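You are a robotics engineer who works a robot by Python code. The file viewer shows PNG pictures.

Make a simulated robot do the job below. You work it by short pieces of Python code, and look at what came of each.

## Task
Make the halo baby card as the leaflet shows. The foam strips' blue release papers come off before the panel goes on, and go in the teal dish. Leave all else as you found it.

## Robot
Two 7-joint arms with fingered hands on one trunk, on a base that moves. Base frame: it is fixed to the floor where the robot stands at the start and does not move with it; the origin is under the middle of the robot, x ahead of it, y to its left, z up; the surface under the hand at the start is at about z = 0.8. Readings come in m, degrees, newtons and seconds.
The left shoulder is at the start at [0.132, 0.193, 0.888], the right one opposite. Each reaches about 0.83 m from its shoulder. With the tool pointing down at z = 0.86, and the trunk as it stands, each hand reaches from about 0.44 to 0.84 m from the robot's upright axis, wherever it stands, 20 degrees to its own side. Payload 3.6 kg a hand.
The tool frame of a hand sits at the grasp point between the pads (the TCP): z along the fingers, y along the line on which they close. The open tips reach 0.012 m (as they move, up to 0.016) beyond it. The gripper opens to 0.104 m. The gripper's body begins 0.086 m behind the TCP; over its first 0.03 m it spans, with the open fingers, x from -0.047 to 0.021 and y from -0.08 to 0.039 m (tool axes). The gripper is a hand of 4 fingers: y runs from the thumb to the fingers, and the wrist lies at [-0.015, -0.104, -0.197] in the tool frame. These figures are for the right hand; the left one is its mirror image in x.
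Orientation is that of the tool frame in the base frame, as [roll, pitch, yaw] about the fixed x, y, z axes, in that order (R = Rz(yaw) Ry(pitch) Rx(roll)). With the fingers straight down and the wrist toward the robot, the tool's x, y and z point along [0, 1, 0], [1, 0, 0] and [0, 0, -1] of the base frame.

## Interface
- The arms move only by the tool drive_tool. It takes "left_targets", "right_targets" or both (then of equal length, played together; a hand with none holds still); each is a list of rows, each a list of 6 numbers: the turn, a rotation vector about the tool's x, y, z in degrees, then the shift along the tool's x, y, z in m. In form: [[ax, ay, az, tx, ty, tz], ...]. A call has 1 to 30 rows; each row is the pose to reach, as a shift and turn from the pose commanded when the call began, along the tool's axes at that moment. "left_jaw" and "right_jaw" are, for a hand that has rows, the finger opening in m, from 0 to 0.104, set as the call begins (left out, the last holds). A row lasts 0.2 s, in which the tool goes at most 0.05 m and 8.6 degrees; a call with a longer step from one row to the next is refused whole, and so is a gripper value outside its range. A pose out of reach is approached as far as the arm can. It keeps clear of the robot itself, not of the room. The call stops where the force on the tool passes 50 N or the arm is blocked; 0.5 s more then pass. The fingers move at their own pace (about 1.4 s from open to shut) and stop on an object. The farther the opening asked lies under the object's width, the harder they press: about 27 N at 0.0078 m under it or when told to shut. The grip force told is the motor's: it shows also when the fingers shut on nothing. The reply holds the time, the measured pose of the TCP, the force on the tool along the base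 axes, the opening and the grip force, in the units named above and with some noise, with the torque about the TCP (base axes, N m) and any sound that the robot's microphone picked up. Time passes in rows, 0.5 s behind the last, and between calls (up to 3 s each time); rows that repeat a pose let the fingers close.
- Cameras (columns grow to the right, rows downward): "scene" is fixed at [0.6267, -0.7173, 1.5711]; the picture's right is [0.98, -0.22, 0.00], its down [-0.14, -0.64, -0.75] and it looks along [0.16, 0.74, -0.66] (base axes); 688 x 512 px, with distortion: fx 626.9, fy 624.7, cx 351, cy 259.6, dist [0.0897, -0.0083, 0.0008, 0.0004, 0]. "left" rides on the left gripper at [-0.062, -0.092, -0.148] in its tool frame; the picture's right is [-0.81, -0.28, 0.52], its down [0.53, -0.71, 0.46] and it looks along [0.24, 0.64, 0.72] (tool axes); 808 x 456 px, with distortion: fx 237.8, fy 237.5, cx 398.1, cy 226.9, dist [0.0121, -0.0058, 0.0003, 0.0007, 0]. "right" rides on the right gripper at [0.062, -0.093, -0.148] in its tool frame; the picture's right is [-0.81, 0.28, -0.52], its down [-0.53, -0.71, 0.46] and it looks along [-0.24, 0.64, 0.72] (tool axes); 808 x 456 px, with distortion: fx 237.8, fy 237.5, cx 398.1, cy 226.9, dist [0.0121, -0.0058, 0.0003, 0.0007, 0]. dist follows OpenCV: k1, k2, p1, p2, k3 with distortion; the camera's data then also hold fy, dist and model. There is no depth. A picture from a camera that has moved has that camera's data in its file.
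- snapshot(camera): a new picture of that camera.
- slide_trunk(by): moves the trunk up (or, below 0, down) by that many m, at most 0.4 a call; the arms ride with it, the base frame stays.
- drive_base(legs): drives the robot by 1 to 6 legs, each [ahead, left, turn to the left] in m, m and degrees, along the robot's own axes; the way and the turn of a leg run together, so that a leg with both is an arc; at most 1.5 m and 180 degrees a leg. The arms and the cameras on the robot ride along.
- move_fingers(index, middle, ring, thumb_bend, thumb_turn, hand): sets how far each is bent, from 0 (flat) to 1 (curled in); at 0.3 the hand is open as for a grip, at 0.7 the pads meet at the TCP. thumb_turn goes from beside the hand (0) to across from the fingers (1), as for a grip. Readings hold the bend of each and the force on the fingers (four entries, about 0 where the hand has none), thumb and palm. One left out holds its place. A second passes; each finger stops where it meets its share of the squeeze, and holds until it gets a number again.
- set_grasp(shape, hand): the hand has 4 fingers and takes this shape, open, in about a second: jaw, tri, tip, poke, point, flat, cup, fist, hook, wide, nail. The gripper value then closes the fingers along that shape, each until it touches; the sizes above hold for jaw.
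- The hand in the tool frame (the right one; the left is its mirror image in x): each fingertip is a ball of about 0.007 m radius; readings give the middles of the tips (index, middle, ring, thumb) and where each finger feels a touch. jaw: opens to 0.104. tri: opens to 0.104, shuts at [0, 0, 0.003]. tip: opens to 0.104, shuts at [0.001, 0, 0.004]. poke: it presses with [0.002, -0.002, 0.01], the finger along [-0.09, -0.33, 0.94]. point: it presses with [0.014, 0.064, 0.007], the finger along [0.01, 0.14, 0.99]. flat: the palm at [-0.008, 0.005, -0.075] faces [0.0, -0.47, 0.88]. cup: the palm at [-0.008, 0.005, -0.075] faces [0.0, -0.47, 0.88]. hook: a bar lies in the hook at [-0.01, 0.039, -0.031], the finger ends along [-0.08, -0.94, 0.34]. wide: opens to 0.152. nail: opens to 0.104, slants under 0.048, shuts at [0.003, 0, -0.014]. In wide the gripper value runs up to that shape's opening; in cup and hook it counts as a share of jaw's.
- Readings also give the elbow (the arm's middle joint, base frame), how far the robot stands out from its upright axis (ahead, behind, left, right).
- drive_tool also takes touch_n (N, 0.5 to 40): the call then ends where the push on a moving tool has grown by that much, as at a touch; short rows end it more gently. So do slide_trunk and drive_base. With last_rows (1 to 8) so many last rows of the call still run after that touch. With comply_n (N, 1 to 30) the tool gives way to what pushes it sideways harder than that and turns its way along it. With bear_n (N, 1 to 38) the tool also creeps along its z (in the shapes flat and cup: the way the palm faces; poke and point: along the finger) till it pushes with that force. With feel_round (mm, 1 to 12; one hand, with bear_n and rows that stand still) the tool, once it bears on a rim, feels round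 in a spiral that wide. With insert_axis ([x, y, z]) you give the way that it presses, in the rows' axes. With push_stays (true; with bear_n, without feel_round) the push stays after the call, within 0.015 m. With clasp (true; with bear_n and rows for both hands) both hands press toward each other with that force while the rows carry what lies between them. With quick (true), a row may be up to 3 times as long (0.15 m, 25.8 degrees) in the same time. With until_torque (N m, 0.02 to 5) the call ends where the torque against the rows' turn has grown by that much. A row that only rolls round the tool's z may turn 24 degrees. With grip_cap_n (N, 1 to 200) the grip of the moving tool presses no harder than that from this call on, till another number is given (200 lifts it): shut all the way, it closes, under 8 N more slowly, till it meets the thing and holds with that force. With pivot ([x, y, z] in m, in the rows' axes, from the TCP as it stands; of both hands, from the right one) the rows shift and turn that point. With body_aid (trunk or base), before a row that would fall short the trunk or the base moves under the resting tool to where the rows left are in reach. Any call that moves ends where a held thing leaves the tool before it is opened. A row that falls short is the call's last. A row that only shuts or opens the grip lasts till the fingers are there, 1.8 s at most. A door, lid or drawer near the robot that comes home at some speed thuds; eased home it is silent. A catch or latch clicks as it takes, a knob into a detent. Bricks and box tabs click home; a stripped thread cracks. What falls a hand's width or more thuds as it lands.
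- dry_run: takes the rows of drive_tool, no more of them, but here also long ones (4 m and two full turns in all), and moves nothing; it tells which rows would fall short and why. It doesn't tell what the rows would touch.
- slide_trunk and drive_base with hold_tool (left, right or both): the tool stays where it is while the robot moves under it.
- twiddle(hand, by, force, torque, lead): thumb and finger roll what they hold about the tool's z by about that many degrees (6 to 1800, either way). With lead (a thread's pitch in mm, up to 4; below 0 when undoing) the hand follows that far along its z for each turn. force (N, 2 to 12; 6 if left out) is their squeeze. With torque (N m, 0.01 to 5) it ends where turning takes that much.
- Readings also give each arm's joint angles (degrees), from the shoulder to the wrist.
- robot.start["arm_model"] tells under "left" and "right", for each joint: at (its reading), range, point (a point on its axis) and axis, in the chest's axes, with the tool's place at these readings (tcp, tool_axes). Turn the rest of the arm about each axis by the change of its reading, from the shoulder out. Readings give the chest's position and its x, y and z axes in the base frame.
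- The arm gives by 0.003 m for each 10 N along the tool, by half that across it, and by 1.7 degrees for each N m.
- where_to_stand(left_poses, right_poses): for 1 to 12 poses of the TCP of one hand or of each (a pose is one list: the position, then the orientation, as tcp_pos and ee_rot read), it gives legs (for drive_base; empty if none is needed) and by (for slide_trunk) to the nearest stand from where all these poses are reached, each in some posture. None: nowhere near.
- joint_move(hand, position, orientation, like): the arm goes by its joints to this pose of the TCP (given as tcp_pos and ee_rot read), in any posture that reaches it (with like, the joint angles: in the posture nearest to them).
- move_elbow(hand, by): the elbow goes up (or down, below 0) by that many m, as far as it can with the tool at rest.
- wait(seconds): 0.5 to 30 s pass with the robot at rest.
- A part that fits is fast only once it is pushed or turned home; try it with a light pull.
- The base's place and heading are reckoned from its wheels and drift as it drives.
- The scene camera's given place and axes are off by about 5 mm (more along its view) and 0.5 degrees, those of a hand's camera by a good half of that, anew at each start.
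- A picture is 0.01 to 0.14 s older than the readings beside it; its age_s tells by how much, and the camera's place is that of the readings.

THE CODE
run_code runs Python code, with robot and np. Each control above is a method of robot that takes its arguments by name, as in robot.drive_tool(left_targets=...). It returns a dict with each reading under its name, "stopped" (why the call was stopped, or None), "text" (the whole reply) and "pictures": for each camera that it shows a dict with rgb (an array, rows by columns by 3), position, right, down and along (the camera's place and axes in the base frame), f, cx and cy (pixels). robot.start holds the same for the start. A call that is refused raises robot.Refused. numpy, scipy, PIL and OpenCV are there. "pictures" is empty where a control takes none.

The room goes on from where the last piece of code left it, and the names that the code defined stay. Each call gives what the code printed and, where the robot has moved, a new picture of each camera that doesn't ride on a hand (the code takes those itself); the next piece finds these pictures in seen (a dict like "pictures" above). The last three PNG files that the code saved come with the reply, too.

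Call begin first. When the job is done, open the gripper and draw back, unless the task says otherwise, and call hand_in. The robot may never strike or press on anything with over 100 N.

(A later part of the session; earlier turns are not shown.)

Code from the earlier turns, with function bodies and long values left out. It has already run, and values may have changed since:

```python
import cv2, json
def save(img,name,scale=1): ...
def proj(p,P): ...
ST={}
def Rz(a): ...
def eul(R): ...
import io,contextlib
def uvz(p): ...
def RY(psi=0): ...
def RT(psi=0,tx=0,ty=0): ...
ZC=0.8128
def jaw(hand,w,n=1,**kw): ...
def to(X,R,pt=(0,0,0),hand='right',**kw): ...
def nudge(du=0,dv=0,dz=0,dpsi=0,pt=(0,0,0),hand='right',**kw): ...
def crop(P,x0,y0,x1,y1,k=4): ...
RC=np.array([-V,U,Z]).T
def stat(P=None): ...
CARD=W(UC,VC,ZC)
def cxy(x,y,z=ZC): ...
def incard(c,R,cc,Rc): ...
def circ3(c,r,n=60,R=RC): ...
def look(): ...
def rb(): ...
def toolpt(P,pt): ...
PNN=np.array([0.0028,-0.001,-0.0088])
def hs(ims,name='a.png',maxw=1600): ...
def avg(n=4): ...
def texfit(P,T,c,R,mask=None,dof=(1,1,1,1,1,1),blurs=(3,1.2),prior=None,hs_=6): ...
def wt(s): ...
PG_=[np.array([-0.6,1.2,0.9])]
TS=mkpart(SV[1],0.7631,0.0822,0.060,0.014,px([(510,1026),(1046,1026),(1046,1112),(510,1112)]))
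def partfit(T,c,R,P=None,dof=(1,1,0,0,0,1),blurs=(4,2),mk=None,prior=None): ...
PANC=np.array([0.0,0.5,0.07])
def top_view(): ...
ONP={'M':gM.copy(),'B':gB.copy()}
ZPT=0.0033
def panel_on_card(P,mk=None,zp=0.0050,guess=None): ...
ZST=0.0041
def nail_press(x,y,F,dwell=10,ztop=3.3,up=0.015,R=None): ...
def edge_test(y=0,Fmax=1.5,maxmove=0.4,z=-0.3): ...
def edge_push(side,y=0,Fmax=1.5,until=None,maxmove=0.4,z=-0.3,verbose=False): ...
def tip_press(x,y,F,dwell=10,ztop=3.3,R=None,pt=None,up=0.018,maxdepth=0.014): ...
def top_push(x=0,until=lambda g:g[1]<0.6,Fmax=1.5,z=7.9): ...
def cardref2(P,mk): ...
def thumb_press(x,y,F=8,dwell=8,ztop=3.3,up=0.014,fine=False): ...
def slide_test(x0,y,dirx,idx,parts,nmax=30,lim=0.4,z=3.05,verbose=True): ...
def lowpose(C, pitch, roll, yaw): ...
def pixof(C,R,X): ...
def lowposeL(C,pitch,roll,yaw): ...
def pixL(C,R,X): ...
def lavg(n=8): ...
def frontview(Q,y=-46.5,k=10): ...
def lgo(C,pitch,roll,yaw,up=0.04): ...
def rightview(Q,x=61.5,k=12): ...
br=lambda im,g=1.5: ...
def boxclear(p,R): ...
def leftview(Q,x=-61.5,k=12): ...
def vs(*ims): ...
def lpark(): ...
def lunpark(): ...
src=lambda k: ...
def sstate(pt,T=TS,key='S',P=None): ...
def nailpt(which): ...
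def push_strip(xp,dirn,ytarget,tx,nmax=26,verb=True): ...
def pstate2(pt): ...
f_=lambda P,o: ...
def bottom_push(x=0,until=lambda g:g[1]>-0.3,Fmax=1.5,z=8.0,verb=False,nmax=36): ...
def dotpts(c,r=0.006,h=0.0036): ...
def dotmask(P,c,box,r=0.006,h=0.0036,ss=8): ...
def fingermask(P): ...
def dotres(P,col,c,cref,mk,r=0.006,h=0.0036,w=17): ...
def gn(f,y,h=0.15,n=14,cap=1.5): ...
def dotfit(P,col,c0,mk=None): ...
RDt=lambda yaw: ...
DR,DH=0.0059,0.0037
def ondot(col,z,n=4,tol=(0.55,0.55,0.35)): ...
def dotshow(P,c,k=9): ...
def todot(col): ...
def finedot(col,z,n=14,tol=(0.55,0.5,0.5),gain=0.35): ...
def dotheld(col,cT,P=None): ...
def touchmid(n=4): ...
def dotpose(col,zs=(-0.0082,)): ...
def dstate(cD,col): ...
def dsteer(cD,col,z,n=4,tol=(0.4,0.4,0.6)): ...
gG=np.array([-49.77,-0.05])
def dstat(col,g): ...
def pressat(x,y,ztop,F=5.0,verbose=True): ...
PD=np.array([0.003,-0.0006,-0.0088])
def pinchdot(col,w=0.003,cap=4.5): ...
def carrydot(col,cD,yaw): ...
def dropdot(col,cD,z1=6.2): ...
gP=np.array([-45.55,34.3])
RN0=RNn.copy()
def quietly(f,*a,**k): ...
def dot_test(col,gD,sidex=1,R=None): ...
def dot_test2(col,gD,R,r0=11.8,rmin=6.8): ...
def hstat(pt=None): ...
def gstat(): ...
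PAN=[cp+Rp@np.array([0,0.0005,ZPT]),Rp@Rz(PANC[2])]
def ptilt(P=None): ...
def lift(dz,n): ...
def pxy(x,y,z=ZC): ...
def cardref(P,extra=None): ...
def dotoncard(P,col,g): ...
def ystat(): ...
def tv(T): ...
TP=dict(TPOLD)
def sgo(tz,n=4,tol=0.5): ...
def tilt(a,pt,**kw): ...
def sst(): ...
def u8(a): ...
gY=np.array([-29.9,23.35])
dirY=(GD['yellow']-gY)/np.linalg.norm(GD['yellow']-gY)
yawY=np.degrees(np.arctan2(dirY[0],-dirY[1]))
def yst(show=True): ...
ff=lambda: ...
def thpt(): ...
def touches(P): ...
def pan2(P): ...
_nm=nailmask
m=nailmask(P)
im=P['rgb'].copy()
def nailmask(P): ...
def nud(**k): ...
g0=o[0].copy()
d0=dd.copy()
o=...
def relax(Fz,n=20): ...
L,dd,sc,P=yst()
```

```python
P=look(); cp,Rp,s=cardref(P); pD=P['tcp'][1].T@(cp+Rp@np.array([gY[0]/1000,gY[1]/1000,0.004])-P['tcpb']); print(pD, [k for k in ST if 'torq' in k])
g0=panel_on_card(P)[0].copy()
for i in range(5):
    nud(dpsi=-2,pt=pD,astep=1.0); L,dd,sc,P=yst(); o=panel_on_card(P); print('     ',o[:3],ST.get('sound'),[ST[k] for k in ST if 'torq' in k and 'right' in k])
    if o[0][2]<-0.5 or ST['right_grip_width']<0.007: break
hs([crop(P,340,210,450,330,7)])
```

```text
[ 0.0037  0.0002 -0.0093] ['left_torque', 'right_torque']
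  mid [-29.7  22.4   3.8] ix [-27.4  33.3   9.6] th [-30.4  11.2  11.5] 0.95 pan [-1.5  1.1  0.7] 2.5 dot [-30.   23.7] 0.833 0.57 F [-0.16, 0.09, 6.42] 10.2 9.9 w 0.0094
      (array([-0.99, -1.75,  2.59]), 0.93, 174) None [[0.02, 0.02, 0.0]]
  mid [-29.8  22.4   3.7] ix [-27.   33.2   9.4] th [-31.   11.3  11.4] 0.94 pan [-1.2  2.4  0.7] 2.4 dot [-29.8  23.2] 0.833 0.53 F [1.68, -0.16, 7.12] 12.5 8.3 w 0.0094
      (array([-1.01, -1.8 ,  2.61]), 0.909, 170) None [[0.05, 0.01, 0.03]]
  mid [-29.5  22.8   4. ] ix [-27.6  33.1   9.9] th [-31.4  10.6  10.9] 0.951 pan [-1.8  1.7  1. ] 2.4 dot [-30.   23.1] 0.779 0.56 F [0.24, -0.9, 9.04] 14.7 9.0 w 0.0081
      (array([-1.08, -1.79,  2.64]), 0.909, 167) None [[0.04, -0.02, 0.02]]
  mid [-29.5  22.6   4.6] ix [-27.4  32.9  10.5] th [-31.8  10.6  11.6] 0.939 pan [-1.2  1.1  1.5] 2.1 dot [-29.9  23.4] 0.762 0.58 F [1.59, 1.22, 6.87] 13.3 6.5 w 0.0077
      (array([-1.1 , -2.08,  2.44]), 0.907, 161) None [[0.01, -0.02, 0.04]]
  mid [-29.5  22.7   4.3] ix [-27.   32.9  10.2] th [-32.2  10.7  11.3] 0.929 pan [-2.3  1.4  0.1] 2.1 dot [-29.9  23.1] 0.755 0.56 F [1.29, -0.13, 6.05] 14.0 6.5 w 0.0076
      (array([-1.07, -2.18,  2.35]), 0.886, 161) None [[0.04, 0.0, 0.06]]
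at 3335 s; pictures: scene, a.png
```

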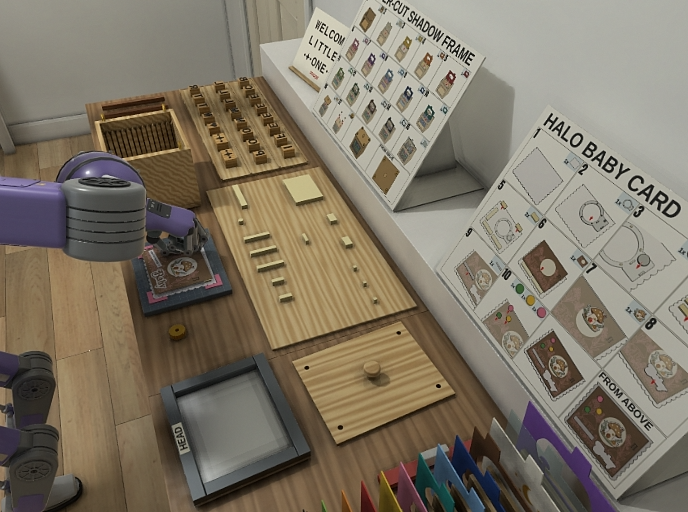

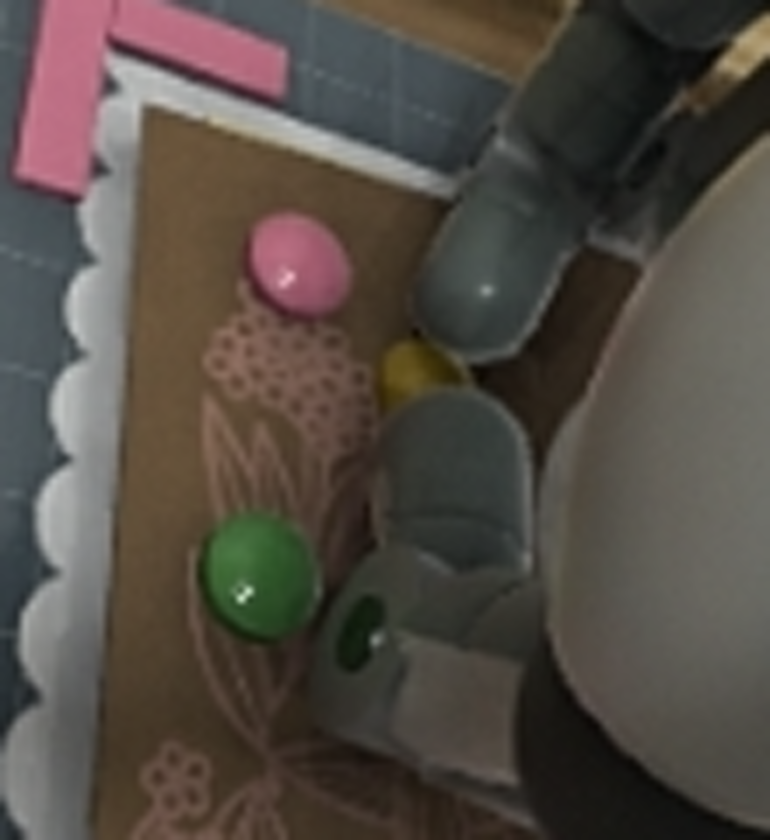

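```python
wt(0.6); P=avg(6); L,dd,sc,_=yst(); print(touches(P)); wt(0.6); print(touches(P),ST['right_touch'],ST['right_fingertips'])
cp,Rp,s=cardref(P); c=cp+Rp@np.array([gY[0]/1000,gY[1]/1000,ZPT])
im=cv2.resize(P['rgb'][245:295,380:430],None,fx=16,fy=16,interpolation=cv2.INTER_CUBIC); im=np.clip(im.astype(float)*1.6,0,255).astype(np.uint8); im2=im.copy()
q=(proj(P,dotpts(c,DR,DH))-[380,245]+0.5)*16; cv2.polylines(im2,[cv2.convexHull(q.astype(np.int32))],True,(0,0,255),1)
hs([im,im2]); print(DR,DH)
```

```text
mid [-29.5  22.7   4.3] ix [-27.   32.9  10.2] th [-32.2  10.7  11.3] 0.932 pan [-2.3  1.4  0.1] 2.1 dot [-29.9  23.1] 0.752 0.56 F [1.95, 0.47, 5.81] 13.9 6.4 w 0.0076
[[-28.7, 28.9, 3.8], None, None, [-31.8, 16.8, 4.4]]
[[-29.1, 29.1, 3.9], None, None, [-31.6, 16.8, 3.7]] [[0.0047, 0.0055, -0.0078], None, None, [0.0031, -0.0069, -0.0087]] [[0.0039, 0.0103, -0.0138], [-0.0078, -0.003, -0.0582], [-0.0249, -0.0036, -0.0658], [0.0018, -0.0122, -0.0167]]
0.0059 0.0037
at 3336 s; pictures: scene, a.png
```

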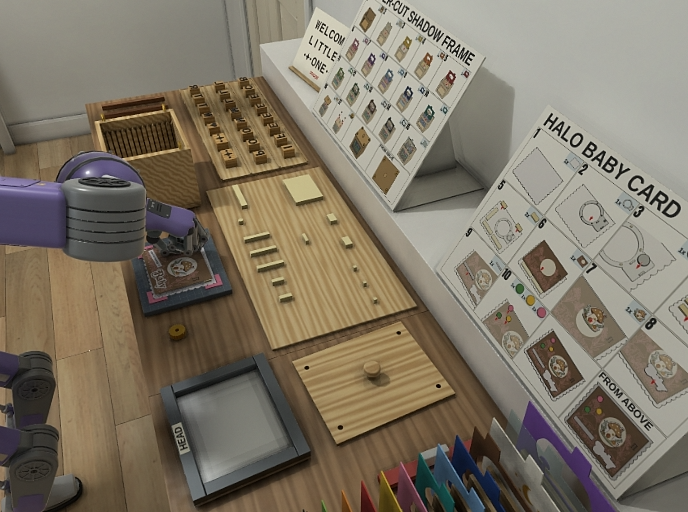

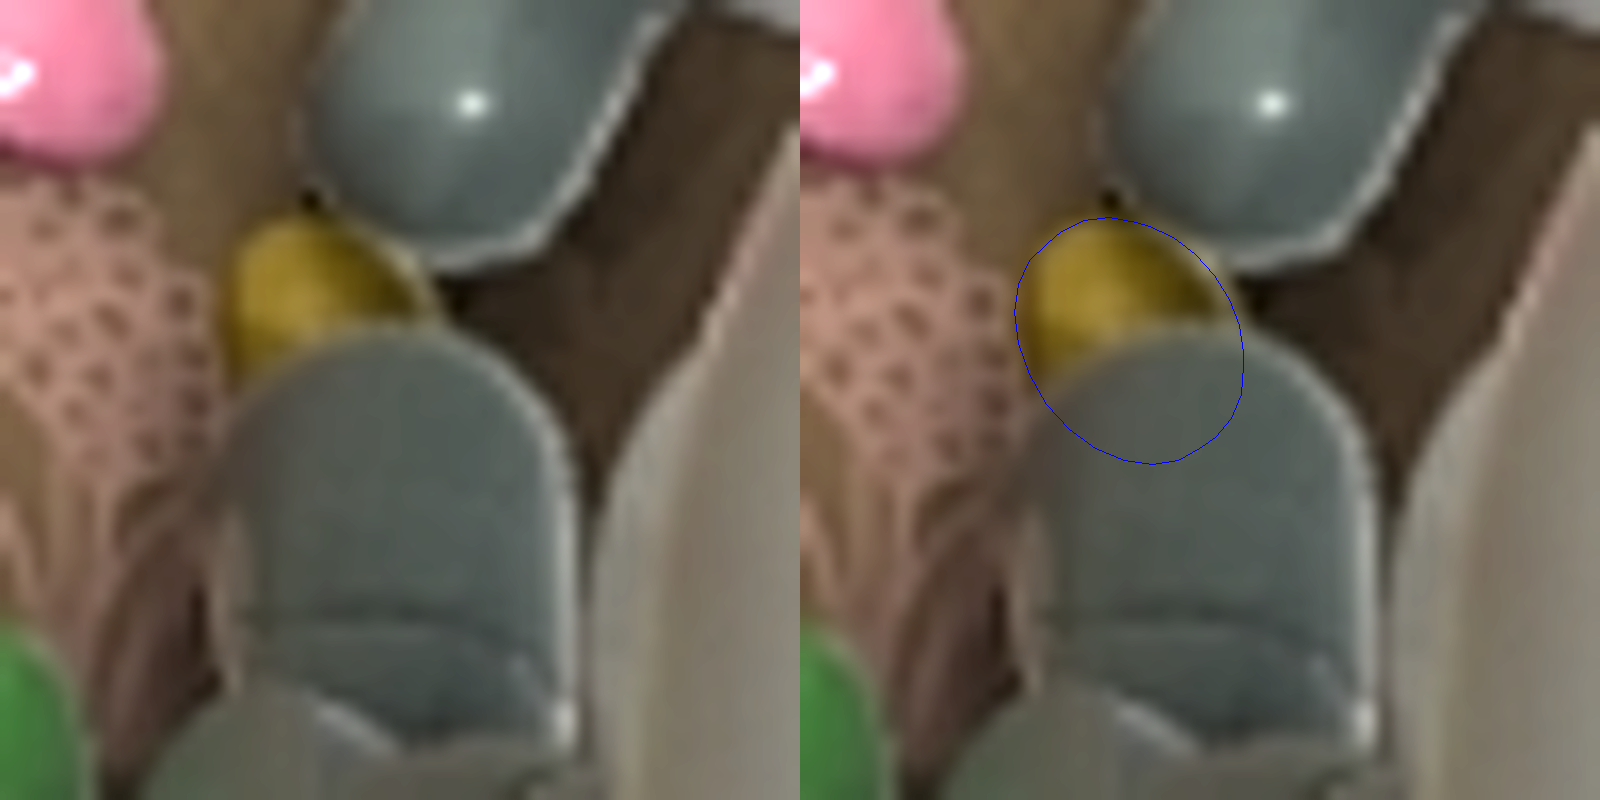

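```python
def pan6(P=None):
    P=P or look(); g=PG_[0]; m=nailmask(P); cv2.fillPoly(m,[proj(P,circ3(toolpt(P,PD),0.009,12)).round().astype(np.int32)],1)
    c,R,sc,fr=texfit(P,TP,PAN[0],PAN[1],m,blurs=(4,2,1.2))
    if sc>0.6: PAN[0],PAN[1]=c,R
    Lc=R.T@(toolpt(P,PD)-c)*1000; cD,sd,vis=dotfit(P,'yellow',toolpt(P,pD+[0,0,0.0007])); 
    print('  panel',(RC.T@(c-CARD)*1000).round(1),eul(RC.T@R).round(1),sc,'grip on panel',Lc.round(1),'dot in hand',(P['tcp'][1].T@(cD-P['tcpb'])*1000).round(1),sd,ST['right_mean force'],ff(),ST['right_grip_width']); return c,R,Lc,P
P=look(); cp,Rp,s=cardref(P); PAN=[cp+Rp@np.array([0,0.0005,ZPT]),Rp@Rz(PANC[2])]; o=pan6(P)
ims=[]
for i in range(8):
    r=nud(dz=0.0007); o=pan6()
    if r['stopped']: break
    if ST['right_mean force'][2]<0.5: ims.append(crop(o[3],350,220,450,320,5))
    if len(ims)>=3: break
hs(ims or [crop(o[3],350,220,450,320,5)])
```

```text
panel [-1.1 -2.2  3. ] [-0.  -0.2  2.1] 0.897 grip on panel [-29.7  22.2   1.4] dot in hand [ 3.9 -1.1 -8.7] 0.751 [1.64, 0.26, 5.99] (13.9, 6.5) 0.0076
  panel [-1.1 -2.1  3.2] [-0.1 -0.2  2.1] 0.899 grip on panel [-29.6  22.2   1.4] dot in hand [ 3.9 -1.1 -8.7] 0.749 [0.56, 0.12, 6.12] (13.8, 8.0) 0.0077
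  panel [-0.9 -2.1  3.2] [-0.  -0.1  2. ] 0.909 grip on panel [-29.6  22.3   1.6] dot in hand [ 3.9 -1.2 -8.8] 0.735 [0.66, 0.78, 4.66] (13.0, 7.4) 0.0075
  panel [-2.  -2.2  4.2] [-0.1 -0.2  1.3] 0.909 grip on panel [-29.5  22.3   1.8] dot in hand [ 4.  -1.8 -8.8] 0.766 [0.48, 0.57, 2.91] (10.9, 7.0) 0.007
  panel [-1.9 -2.2  4.2] [-0.1 -0.2  1.3] 0.908 grip on panel [-29.5  22.3   1.8] dot in hand [ 4.  -1.7 -8.8] 0.775 [0.32, 0.36, 2.87] (10.8, 6.8) 0.007
  panel [-1.1 -3.1  4.6] [-0.1  0.   0.9] 0.894 grip on panel [-29.7  22.3   2.6] dot in hand [ 4.7 -2.4 -8.8] 0.809 [0.02, 0.56, 2.15] (6.3, 3.9) 0.0058
  panel [-0.9 -3.1  4.6] [-0.  -0.   0.9] 0.896 grip on panel [-29.9  22.1   2.9] dot in hand [ 4.2 -1.6 -8.8] 0.876 [-0.7, 0.64, 0.79] (5.1, 3.6) 0.0059
  panel [-0.8 -3.   4.6] [-0.  -0.   0.9] 0.899 grip on panel [-29.9  22.    2.9] dot in hand [ 4.2 -1.5 -8.8] 0.877 [-0.19, -0.23, 1.13] (5.2, 3.5) 0.0058
  panel [-0.9 -3.   4.6] [-0.  -0.   0.9] 0.909 grip on panel [-29.8  22.    3. ] dot in hand [ 5.  -2.1 -8.8] 0.749 [0.15, 0.09, 0.69] (3.9, 3.2) 0.0057
at 3344 s; pictures: scene, a.png
```

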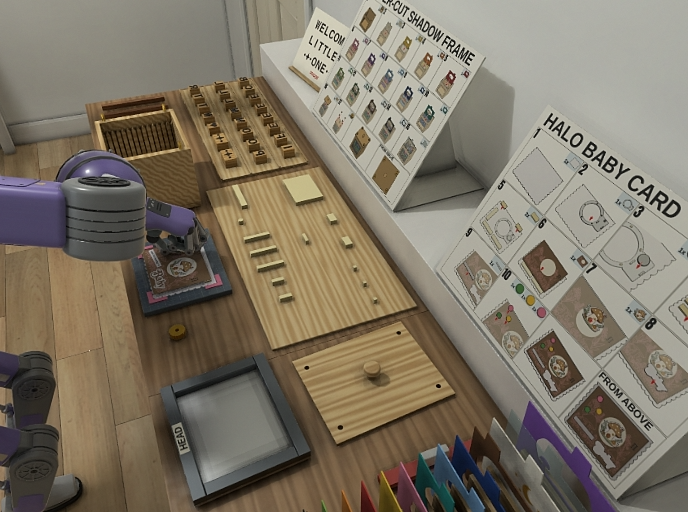

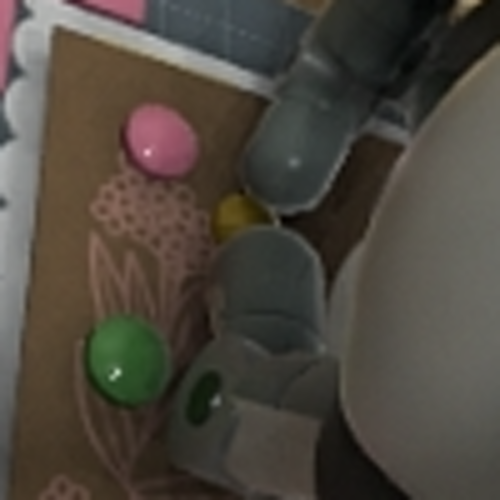

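```python
ims=[]
for i in range(5):
    r=nud(dz=0.0007); o=pan6()
    if r['stopped']: break
    if i%2==0: ims.append(crop(o[3],350,220,450,320,5))
hs(ims or [crop(o[3],350,220,450,320,5)]); print(ST['right_touch'],ST['right_fingertips'])
```

```text
panel [-1.3 -3.1  4.3] [-0.  -0.   0.8] 0.911 grip on panel [-29.7  22.    4. ] dot in hand [ 5.  -2.2 -8.8] 0.755 [0.02, -0.12, 0.03] (3.5, 3.3) 0.0056
  panel [-1.3 -3.2  4.2] [-0.  -0.   0.8] 0.909 grip on panel [-29.8  22.    4. ] dot in hand [ 5.  -2.1 -8.8] 0.757 [-0.04, -0.3, -0.1] (3.5, 3.3) 0.0056
  panel [-1.6 -2.2  4.1] [-0.1  0.   0.9] 0.911 grip on panel [-29.8  22.    5.1] dot in hand [ 5.1 -2.3 -8.8] 0.76 [0.15, -0.36, 0.22] (3.5, 3.3) 0.0056
  panel [-1.2 -2.6  4. ] [ 0.  -0.1  0.8] 0.906 grip on panel [-29.7  22.    6.1] dot in hand [ 5.1 -2.4 -8.8] 0.761 [-0.2, 0.33, -0.05] (3.5, 3.3) 0.0056
  panel [-1.4 -2.9  5. ] [-0.1 -0.1  0.9] 0.902 grip on panel [-29.7  22.    7.1] dot in hand [ 5.1 -2.3 -8.8] 0.762 [-0.27, 0.25, -0.15] (3.5, 3.3) 0.0056
[[0.003, 0.0042, -0.0065], None, None, [0.0038, -0.0063, -0.0083]] [[0.0044, 0.0103, -0.0131], [-0.0079, -0.0037, -0.0545], [-0.0243, -0.0051, -0.0635], [0.0031, -0.012, -0.0153]]
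at 3348 s; pictures: scene, a.png
```

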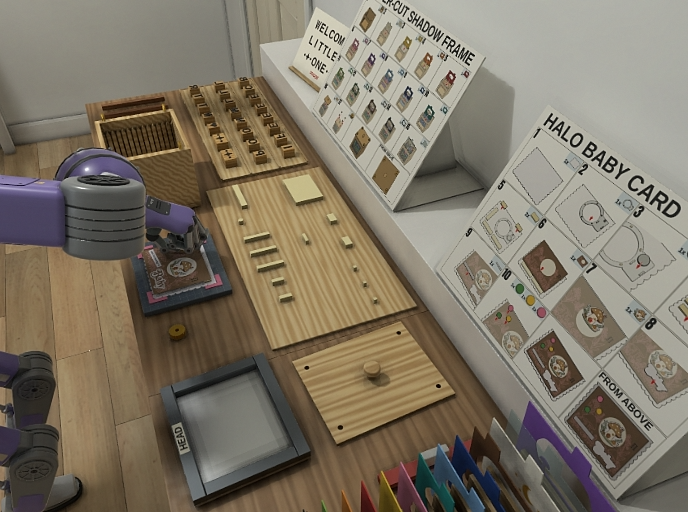

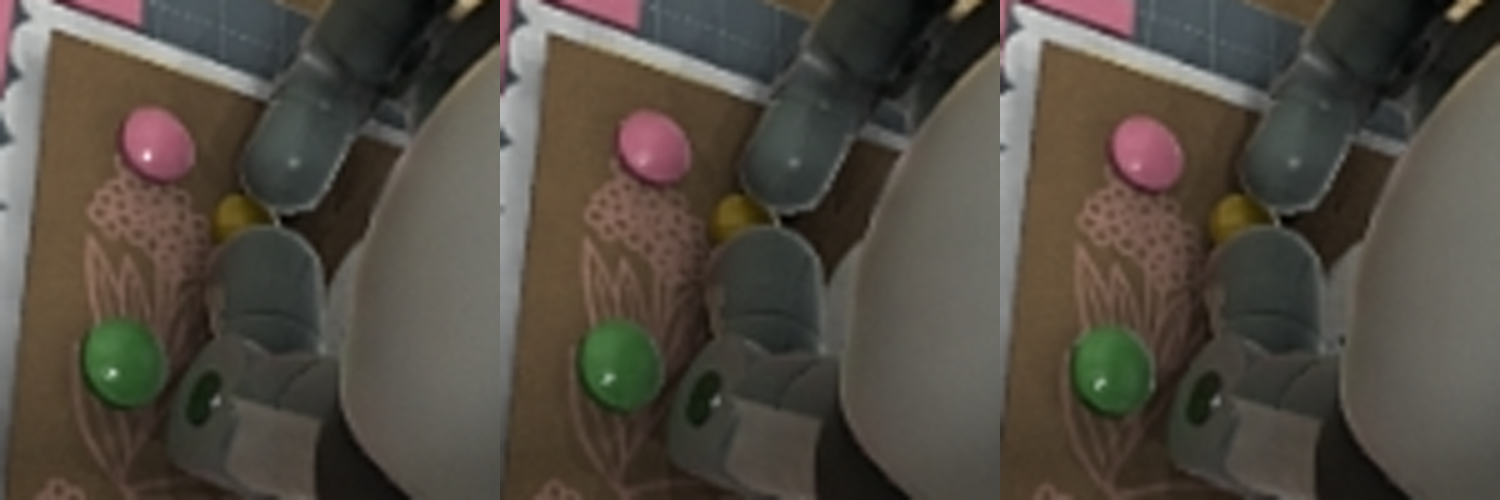

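```python
P=look(); print(panel_on_card(P)[:3]); cD=dotpose('yellow'); print(cD); L,P=dstate(cD,'yellow'); L0_=L.copy()
L,P=dsteer(cD,'yellow',L[2],n=4); o=pan6(); stat()
hs([crop(P,350,220,450,320,7)])
```

```text
(array([-1.56, -3.24,  1.05]), 0.892, 145)
touch mid [ 3.1 -0.5 -7.4] seen [ 3.5 -2.1 -7.3] 0.871 0.45
[ 0.0033 -0.0013 -0.0073]
  on card [-29.97  22.11   8.54] 0.931 [-3.5  1.6  2. ] Fz 0.04 3.2 3.0
  on card [-29.98  22.12   8.54] 0.931 [-3.5  1.6  2. ] Fz 0.04 3.2 3.0
  on card [-31.59  15.89   8.78] 0.953 [-3.   0.9  0.5] Fz 0.24 3.1 3.0
  on card [-31.58  15.99   8.84] 0.952 [-3.1  0.9  0.4] Fz -0.1 3.1 2.9
  on card [-30.21  16.5    8.84] 0.953 [-2.7  1.8  0.4] Fz 0.03 3.1 3.0
  on card [-30.59  15.58   7.69] 0.952 [-3.2  1.1  0.8] Fz -0.16 3.1 3.0
  panel [-1.  -2.7  4. ] [-0.1 -0.1  0.8] 0.946 grip on panel [-30.2  15.5   6.2] dot in hand [ 4.6 -3.1 -8.9] 0.724 [0.09, 0.31, -0.16] (3.1, 3.0) 0.0055
w 0.0055 ff [3.1, 0.1, 0.1, 0.1, 3.0, 0.0] F [0.09, 0.31, -0.16] touch [[0.003, 0.0051, -0.0078], [0.0027, -0.0069, -0.0079]]
at 3354 s; pictures: scene, a.png
```

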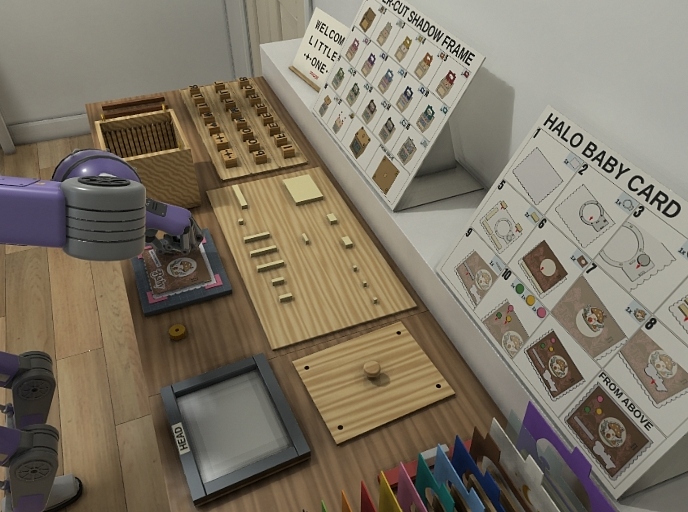

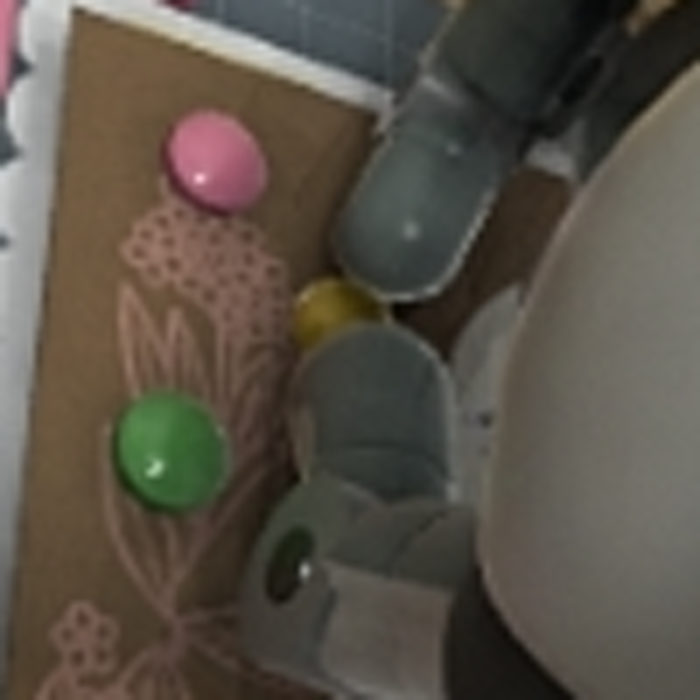

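```python
nud(dpsi=10,pt=cD,astep=2); P=rb(); cD=np.array([0.0031,-0.0006,-0.0075]); print(touchmid()*1000)
L,P=dsteer(cD,'yellow',7.5,n=3)
P=dropdot('yellow',cD,z1=5.6); print(panel_on_card(P)[:3])
```

```text
[ 3.1125 -1.0625 -7.55  ]
  on card [-30.19  16.37   8.68] 0.95 [-4.   0.8 -0.5] Fz 0.11 3.6 3.4
  on card [-31.15  16.75   8.78] 0.951 [-3.2  2.   1.5] Fz 0.21 3.7 3.7
  on card [-31.53  15.83   7.22] 0.944 [-4.2  1.3  0.7] Fz 0.22 3.8 3.6
  on card [-31.11  16.78   7.23] 0.948 [-2.7  1.3  0.2] Fz -0.12 3.7 3.6
  on card [-31.09  16.8    7.21] 0.947 [-2.7  1.3  0.2] Fz -0.12 3.7 3.6
  on card [-31.04  16.8    6.19] 0.946 [-4.2  2.3  1.3] Fz 0.23 3.8 3.6
  on card [-30.54  15.42   6.14] 0.942 [-3.   1.3  1. ] Fz 0.12 3.6 3.5
  on card [-30.51  15.47   6.18] 0.942 [-3.   1.3  0.9] Fz 0.05 3.7 3.5
  on card [-30.87  16.97   5.1 ] 0.944 [-3.7  1.2  0. ] Fz 0.21 3.6 3.6
  on card [-31.48  15.9    6.34] 0.941 [-3.6  1.6  0.6] Fz -0.46 3.6 3.6
  on card [-31.49  15.9    6.35] 0.94 [-3.6  1.5  0.6] Fz 0.05 3.7 3.6
  on card [-30.99  16.88   5.2 ] 0.944 [-3.7  1.   2. ] Fz -0.17 3.8 3.5
  on card [-31.41  15.84   5.36] 0.94 [-3.9  1.2  1. ] Fz 0.02 3.7 3.6
  on card [-30.18  16.49   4.29] 0.941 [-3.9  0.8  0.6] Fz 1.09 5.3 4.1
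w 0.0055 ff [5.3, 0.0, 0.0, 0.0, 4.1, 0.0] F [-0.32, 0.44, 1.09] touch [[0.0037, 0.0049, -0.0068], [0.0041, -0.0067, -0.0078]] 
w 0.0137 ff [0.0, 0.1, 0.1, 0.1, 2.0, 0.1] F [0.04, -0.17, 0.99] touch [[0.001, -0.0169, -0.0079]] 
yellow (array([-31.25,  16.51]), 0.986, 1.0, 0.989) target [-30.9578  16.1219]
(array([-1.36, -3.2 ,  1.01]), 0.987, 270)
at 3375 s; pictures: scene, b.png, a.png
```

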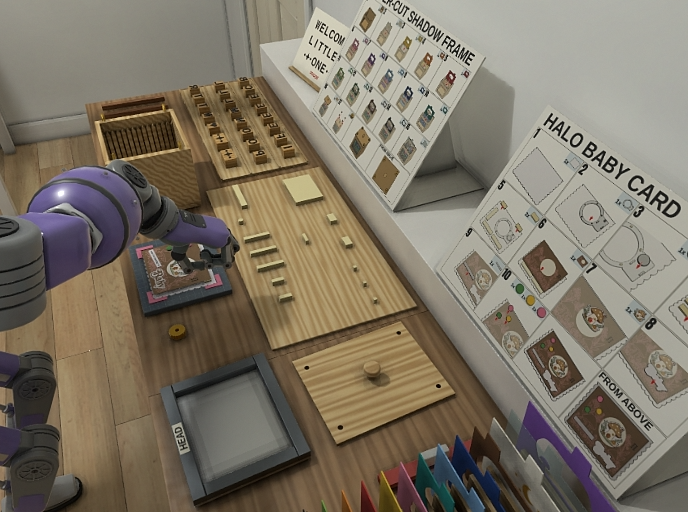

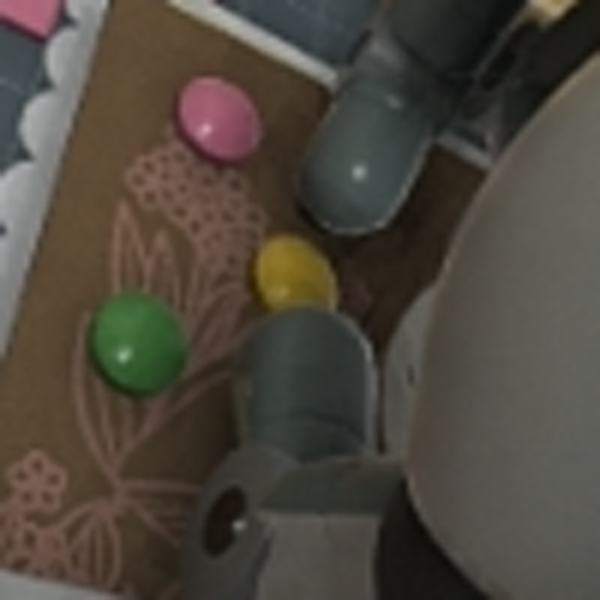

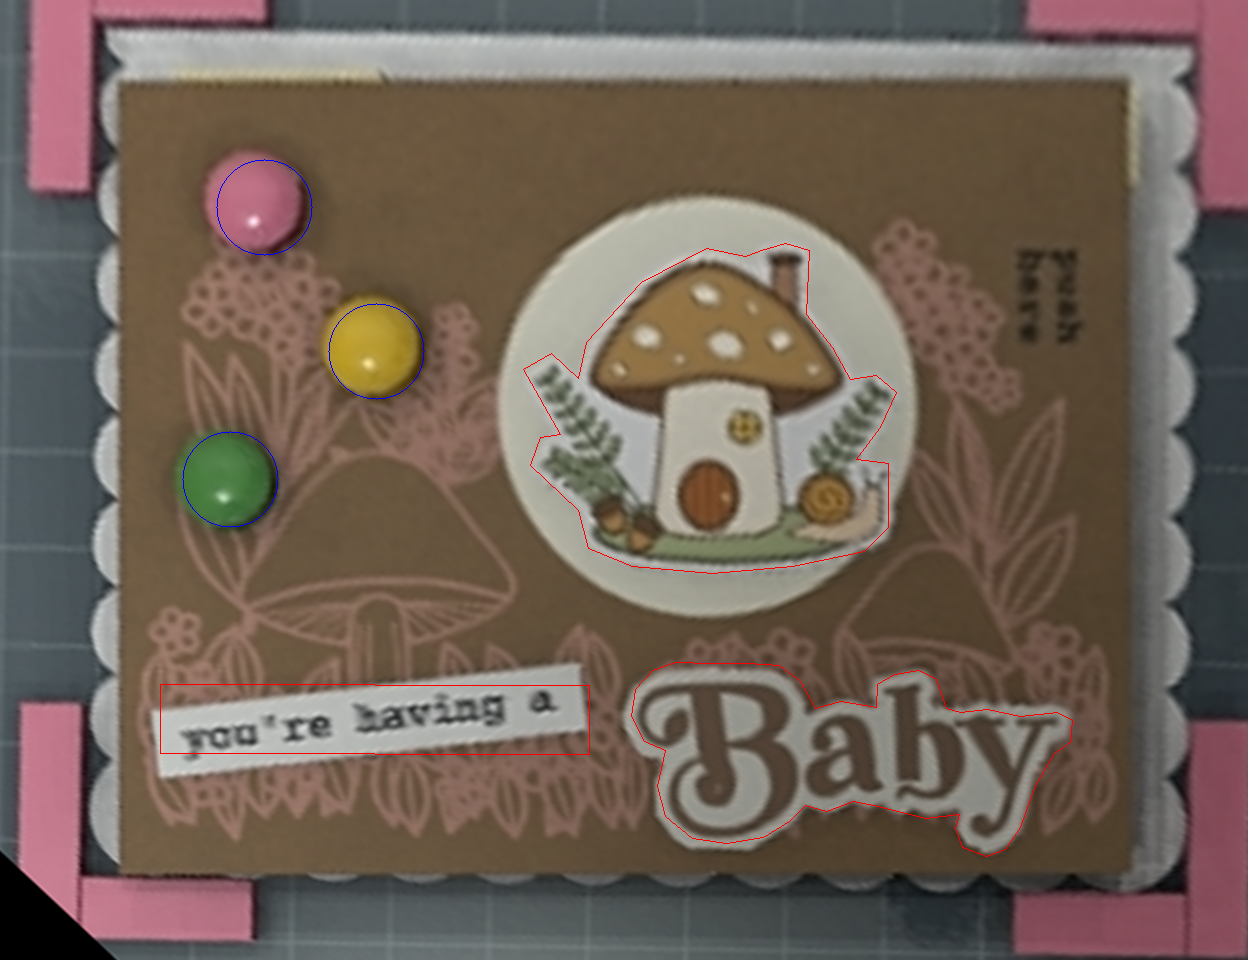

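```python
gY=np.array([-31.1,16.4])
jaw('right',0.001,9,grip_cap_n=4); rb()
RNn=RT(-8,-2.2,0); pressat(-31.0,16.5,7.0); RNn=RN0
to(cxy(0,20,0.85),RY(0),PD); P=top_view(); print(panel_on_card(P)[:3],dotoncard(P,'yellow',gY),dotoncard(P,'green',gG),dotoncard(P,'pink',gP))
```

```text
press (-31.0, 16.5) tip [-30.5  17.6   5.8] 0.942 F [-0.45, -0.88, 6.65] [-0.16, 0.21, 0.12, 0.08, 0.19, 1.4, 2.28, 2.67, 4.16, 4.73, 6.15] touch [array([-31.3,   0.6,   6.8])] None
(array([-1.38, -3.24,  1.02]), 0.987, 270) (array([-31.19,  16.43]), 0.985, 1.0, 0.988) (array([-49.8 ,  -0.07]), 0.992, 1.0, 0.988) (array([-46.06,  34.31]), 0.918, 1.0, 0.988)
at 3401 s; pictures: scene
```

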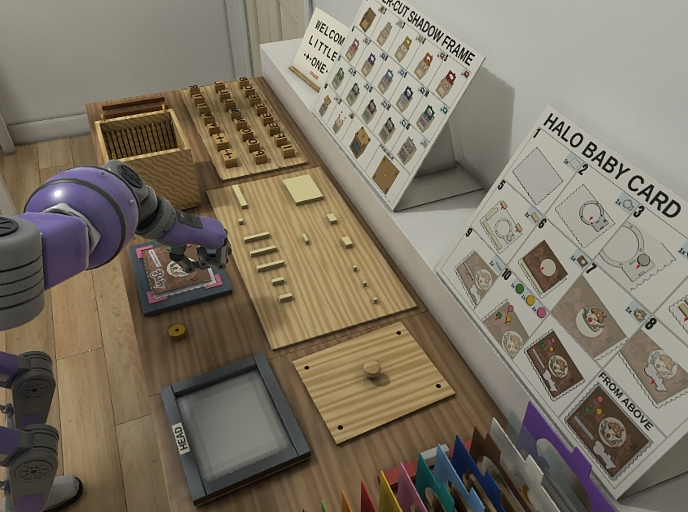

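```python
jaw('right',0.013,8,grip_cap_n=3); wt(0.5); rb()
gS=np.array([-31.65,-30.05,6.35]); ONP['S']=gS.copy(); RS=RT(gS[2]+PG_[0][2],-1.4,0)
to(pxy(gS[0],gS[1],0.836),RS,PNN); rb(); to(pxy(gS[0],gS[1],ZC+0.012),RS,PNN,step=0.006,hold=3)
sgo(7.0,n=5)
for i in range(30):
    fi,ft=ff(); Fz=ST['right_mean force'][2]
    if Fz>12 and abs(fi-ft)<2.5: break
    if ft-fi>2.0: tilt(0.5,np.array(PNN),soft=True)
    elif fi-ft>2.0: tilt(-0.5,np.array(PNN),soft=True)
    else: nud(dz=-0.0005)
    print(i,ST['right_mean force'],ff(),ST['right_grip_width'])
P=sst(); print(panel_on_card(P)[:3],eul(RY(gS[2]+1).T@P['tcp'][1]))
hs([crop(P,340,210,450,330,7)])
```

```text
tip [-31.6 -29.4  11. ] part [-31.67 -30.01   6.33] 0.977 0.21 ref 0.934 [-3.6  1.1  0.7] F [0.19, 0.02, -0.15] 0.0 0.0
  tip [-30.6 -29.6   8.6] part [-31.67 -30.02   6.26] 0.986 0.22 ref 0.928 [-3.6  0.5  0.9] F [-0.61, 0.06, -0.28] 0.0 0.1
  tip [-31.9 -30.    7.7] part [-31.71 -30.04   6.24] 0.981 0.21 ref 0.932 [-3.6  1.6  1.4] F [0.26, 0.0, -0.13] 0.0 0.1
  tip [-31.9 -30.    7.6] part [-31.7  -30.07   6.07] 0.98 0.21 ref 0.935 [-3.6  1.6  1.4] F [-0.17, -0.13, 0.19] 0.0 0.0
  tip [-31.  -30.4   6.6] part [-31.69 -29.98   6.25] 0.974 0.23 ref 0.933 [-3.9  1.7  1.1] F [0.5, 0.16, 0.07] 0.1 0.1
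0 [-0.07, 0.14, -0.12] (0.0, 0.0) 0.0135
1 [-0.01, 0.22, -0.24] (0.1, 0.0) 0.0135
2 [-0.09, 0.17, -0.03] (0.0, 0.0) 0.0135
3 [0.07, 0.07, -0.22] (0.0, 0.0) 0.0135
4 [0.24, -0.01, 1.38] (0.9, 1.4) 0.0136
5 [-0.2, 0.35, 2.51] (1.5, 1.0) 0.0129
6 [0.26, 0.14, 3.2] (1.9, 1.2) 0.0146
7 [0.03, -0.26, 4.09] (2.7, 2.6) 0.0131
8 [0.09, -0.51, 6.88] (4.1, 2.7) 0.0135
9 [-0.07, 1.2, 6.97] (4.9, 2.1) 0.0134
10 [-0.96, -0.3, 7.34] (4.6, 2.9) 0.0133
11 [-0.7, 0.03, 7.44] (5.3, 1.5) 0.0134
12 [0.05, 0.86, 6.93] (6.3, 0.7) 0.0142
!! stopped: None err 0.0061 0.4
13 [-0.09, 1.25, 7.11] (7.1, 0.5) 0.0131
14 [-1.71, 0.15, 9.17] (5.8, 3.6) 0.0128
15 [-0.56, 1.04, 6.64] (2.1, 4.9) 0.0144
16 [-0.8, 0.29, 9.61] (2.1, 7.8) 0.014
17 [1.49, 0.9, 9.08] (4.2, 4.0) 0.0139
18 [-0.12, 0.48, 6.99] (1.7, 5.0) 0.0132
19 [0.17, -0.45, 5.66] (3.5, 2.8) 0.0123
20 [-0.42, 0.04, 7.59] (3.5, 4.0) 0.0128
21 [-0.41, -0.29, 9.48] (4.8, 4.6) 0.0126
22 [-1.26, 1.21, 9.73] (4.5, 5.1) 0.0126
23 [-0.65, -0.62, 10.08] (4.8, 5.0) 0.0126
24 [-0.73, -0.91, 11.46] (5.7, 6.0) 0.0127
25 [-1.1, -0.89, 11.73] (5.6, 6.1) 0.0127
26 [-1.25, -1.37, 13.87] (6.7, 7.4) 0.0131
  tip [-31.5 -30.    3.1] part [-31.7  -30.11   6.28] 0.978 0.2 ref 0.938 [-2.6  1.9  1.3] F [-1.25, -1.37, 13.87] 6.7 7.4
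     w 0.0131 touch [[-36.8, -14.4, 3.8], [-26.7, -43.7, 2.7]] tips [[-33.7, -18.3, 9.8], [-29.8, -42.9, 10.6]] None
(array([-1.59, -3.32,  1.08]), 0.937, 135) [-2.5778 -0.1245  0.0291]
at 3438 s; pictures: scene, a.png
```

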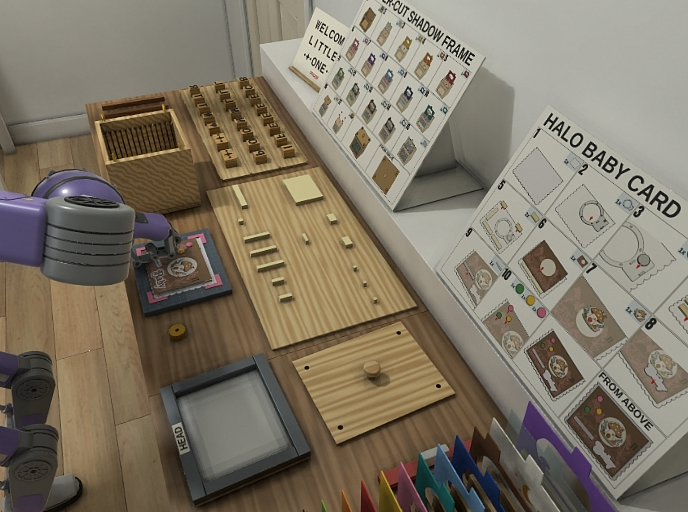

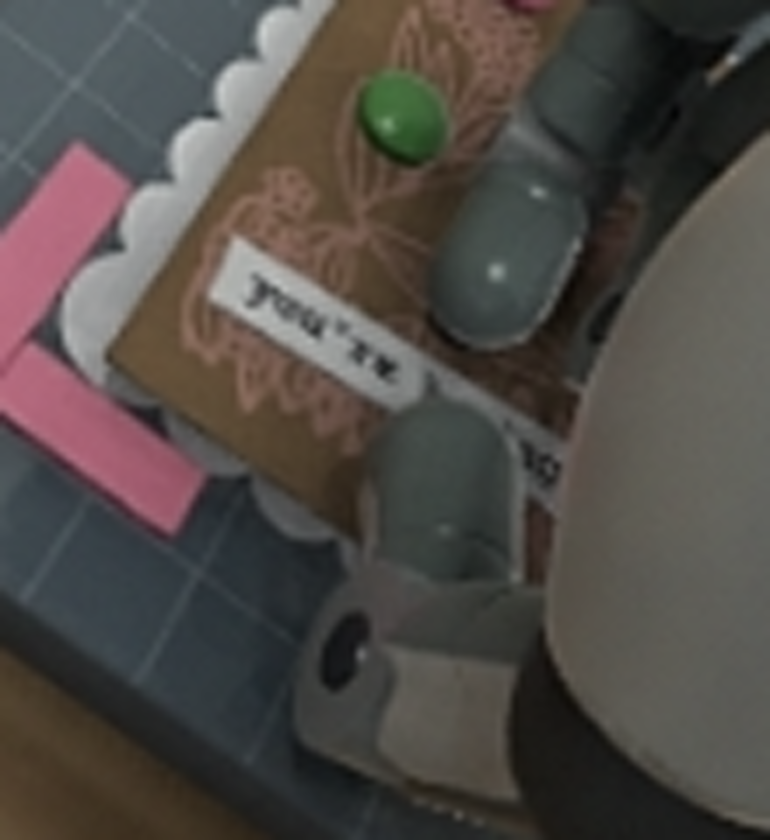

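```python
g0=panel_on_card(look())[0].copy()
for i in range(9):
    nud(du=0.0004); P=look(); L,g=sstate(PNN,P=P); o=panel_on_card(P); print('      ',o[0],uvz(ST['right_mean force']).round(1),touches(P))
    if np.abs(o[0]-g0)[:2].max()>0.8 or L[1]>-28.3: break
```

```text
tip [-31.6 -30.1   3.2] part [-31.72 -30.1    6.26] 0.977 0.2 ref 0.941 [-2.5  2.   1.2] F [-1.17, -1.25, 13.75] 6.6 7.3
       [-1.64 -3.28  1.08] [-1.4 -1.  13.8] [[-37.3, -14.6, 2.8], None, None, [-26.8, -43.4, 2.1]]
  tip [-31.6 -30.1   3.1] part [-31.73 -30.09   6.27] 0.977 0.19 ref 0.938 [-2.5  2.1  1.3] F [-1.23, -1.07, 13.77] 6.7 7.2
       [-1.67 -3.29  1.03] [-1.4 -0.8 13.8] [[-36.1, -14.4, 3.6], None, None, [-26.6, -43.8, 2.9]]
  tip [-31.5 -30.1   3.3] part [-31.69 -30.09   6.32] 0.978 0.2 ref 0.942 [-2.3  2.5  1.2] F [-2.96, 0.0, 13.21] 5.9 7.6
       [-1.58 -3.25  1.08] [-2.9  0.5 13.2] [[-36.4, -14.7, 2.9], None, None, [-26.5, -43.3, 1.8]]
  tip [-31.5 -30.    3.3] part [-31.69 -30.05   6.48] 0.976 0.2 ref 0.94 [-2.2  2.6  1.1] F [-3.02, -0.89, 11.91] 4.7 6.9
       [-1.59 -3.09  1.04] [-3.1 -0.3 11.9] [[-37.3, -13.5, 2.8], None, None, [-27.2, -43.5, 3.2]]
  tip [-31.4 -29.6   3.2] part [-31.74 -30.04   6.58] 0.979 0.2 ref 0.939 [-2.3  2.6  0.6] F [-3.63, 0.45, 13.14] 5.1 8.3
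       [-1.57 -3.06  0.98] [-3.5  1.1 13.1] [[-36.6, -13.4, 3.0], None, None, [-26.9, -44.0, 2.4]]
  tip [-31.4 -29.7   3.2] part [-31.76 -30.05   6.55] 0.978 0.2 ref 0.943 [-2.1  2.4  0.6] F [-3.21, 0.3, 13.46] 5.2 8.4
       [-1.51 -2.84  1.06] [-3.1  0.9 13.5] [[-36.4, -13.7, 3.1], None, None, [-27.0, -43.8, 2.4]]
  tip [-31.4 -29.6   3.2] part [-31.74 -30.04   6.59] 0.978 0.2 ref 0.937 [-2.   2.5  0.7] F [-3.59, 0.31, 13.61] 5.3 8.3
       [-1.48 -2.74  1.04] [-3.5  0.9 13.6] [[-36.3, -14.4, 2.7], None, None, [-27.1, -43.8, 2.3]]
  tip [-31.4 -29.1   2.9] part [-31.75 -30.05   6.6 ] 0.978 0.2 ref 0.935 [-1.6  1.7  1.1] F [-4.38, -1.53, 14.04] 5.0 9.1
       [-1.57 -2.51  1.08] [-4.6 -0.7 14. ] [[-36.1, -13.6, 2.9], None, None, [-26.8, -42.5, 3.0]]
at 3446 s; pictures: scene
```

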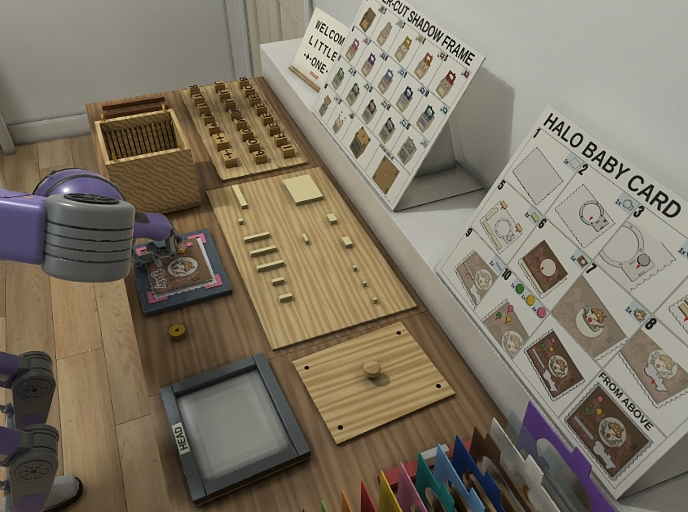

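```python
quietly(relax,0.3); nud(dz=0.003,step=0.0015); nud(dz=0.014,step=0.006); rb()
jaw('right',0.031,8,grip_cap_n=3); wt(0.5); P=rb(); t=np.array(ST['right_fingertips']); print(t,panel_on_card(P)[:3])
PI0=t[0]+np.array([0,0,0.0065]); RS=RT(7.0+PG_[0][2],-3.0,0)
def ist(P=None):
    P=P or look(); cp,Rp,s=cardref(P); f=lambda pt:(Rp.T@(toolpt(P,pt)-cp)*1000); t=ST['right_fingertips']; q=ONP['S']
    c,R,_,sc,fr=partfit(TS,cp+Rp@np.array([q[0]/1000,q[1]/1000,ZST]),Rp@Rz(q[2]),P,blurs=(4,2)); g=incard(c,R,cp,Rp)[[0,1,5]]
    if 0.85<sc<0.9999 and fr>0.04: ONP['S']=g
    fi,ft=ff(); tc=ST.get('right_touch') or [None]*4
    print('  ix',f(t[0]).round(1),'th',f(t[3]).round(1),s,'S',g.round(1),sc,'pan',panel_on_card(P)[0].round(1),'F',uvz(ST['right_mean force']).round(1),fi,ft,'w',ST['right_grip_width'],'tch',f(tc[0]).round(1) if tc[0] and fi>0.3 else None,f(tc[3]).round(1) if tc[3] and ft>0.3 else None); return f(PI0),g,P
sI=np.array([-12.5,-15.5])
to(pxy(*sI,0.832),RS,PI0); rb(); to(pxy(*sI,ZC+0.010),RS,PI0,step=0.006,hold=3); L,g,P=ist()
for tz in (7,5.5,5.5):
    d=(np.array([*sI,tz])-L)/1000
    if (np.abs(d).max()<0.0005 and tz<6) or max(ST['right_finger forces'])>0.8 or ST['right_mean force'][2]>0.9: break
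    k=0.9 if np.abs(d).max()>0.002 else 0.5; nud(du=d[1]*k,dv=-d[0]*k,dz=d[2]*k,step=0.003); L,g,P=ist()
hs([crop(P,330,200,460,350,6)])
```

```text
STOP stopped in row 4 (right hand): the held thing left the tool; the commanded pose is now the measured one
[[ 0.0022  0.0234 -0.0134]
 [-0.0087 -0.0048 -0.0466]
 [-0.0253 -0.0069 -0.0545]
 [ 0.002  -0.0234 -0.0151]] (array([-1.39, -2.44,  0.9 ]), 0.882, 140)
  ix [-10.6 -17.7  16.8] th [ -4.7 -64.1  16.1] 0.951 S [-31.7 -30.    6.3] 0.972 pan [-1.3 -2.4  1. ] F [-0.  -0.1 -0.2] 0.0 0.0 w 0.03 tch None None
  ix [-11.5 -16.1  13.2] th [ -5.5 -62.6  12.4] 0.951 S [-31.7 -30.    6.3] 0.97 pan [-1.3 -2.5  0.9] F [0.1 0.1 0.4] 0.1 0.0 w 0.03 tch None None
  ix [-12.  -15.   13.4] th [ -6.1 -61.5  12.8] 0.946 S [-31.7 -30.    6.3] 0.975 pan [-1.3 -2.5  1. ] F [ 0.2  0.  -0.1] 0.0 0.0 w 0.03 tch None None
  ix [-12.4 -15.7  12.2] th [ -6.4 -62.2  11.5] 0.948 S [-31.6 -30.    6.4] 0.973 pan [-1.3 -2.5  0.9] F [0.3 0.1 0.3] 0.0 0.1 w 0.03 tch None None
at 3465 s; pictures: scene, a.png
```

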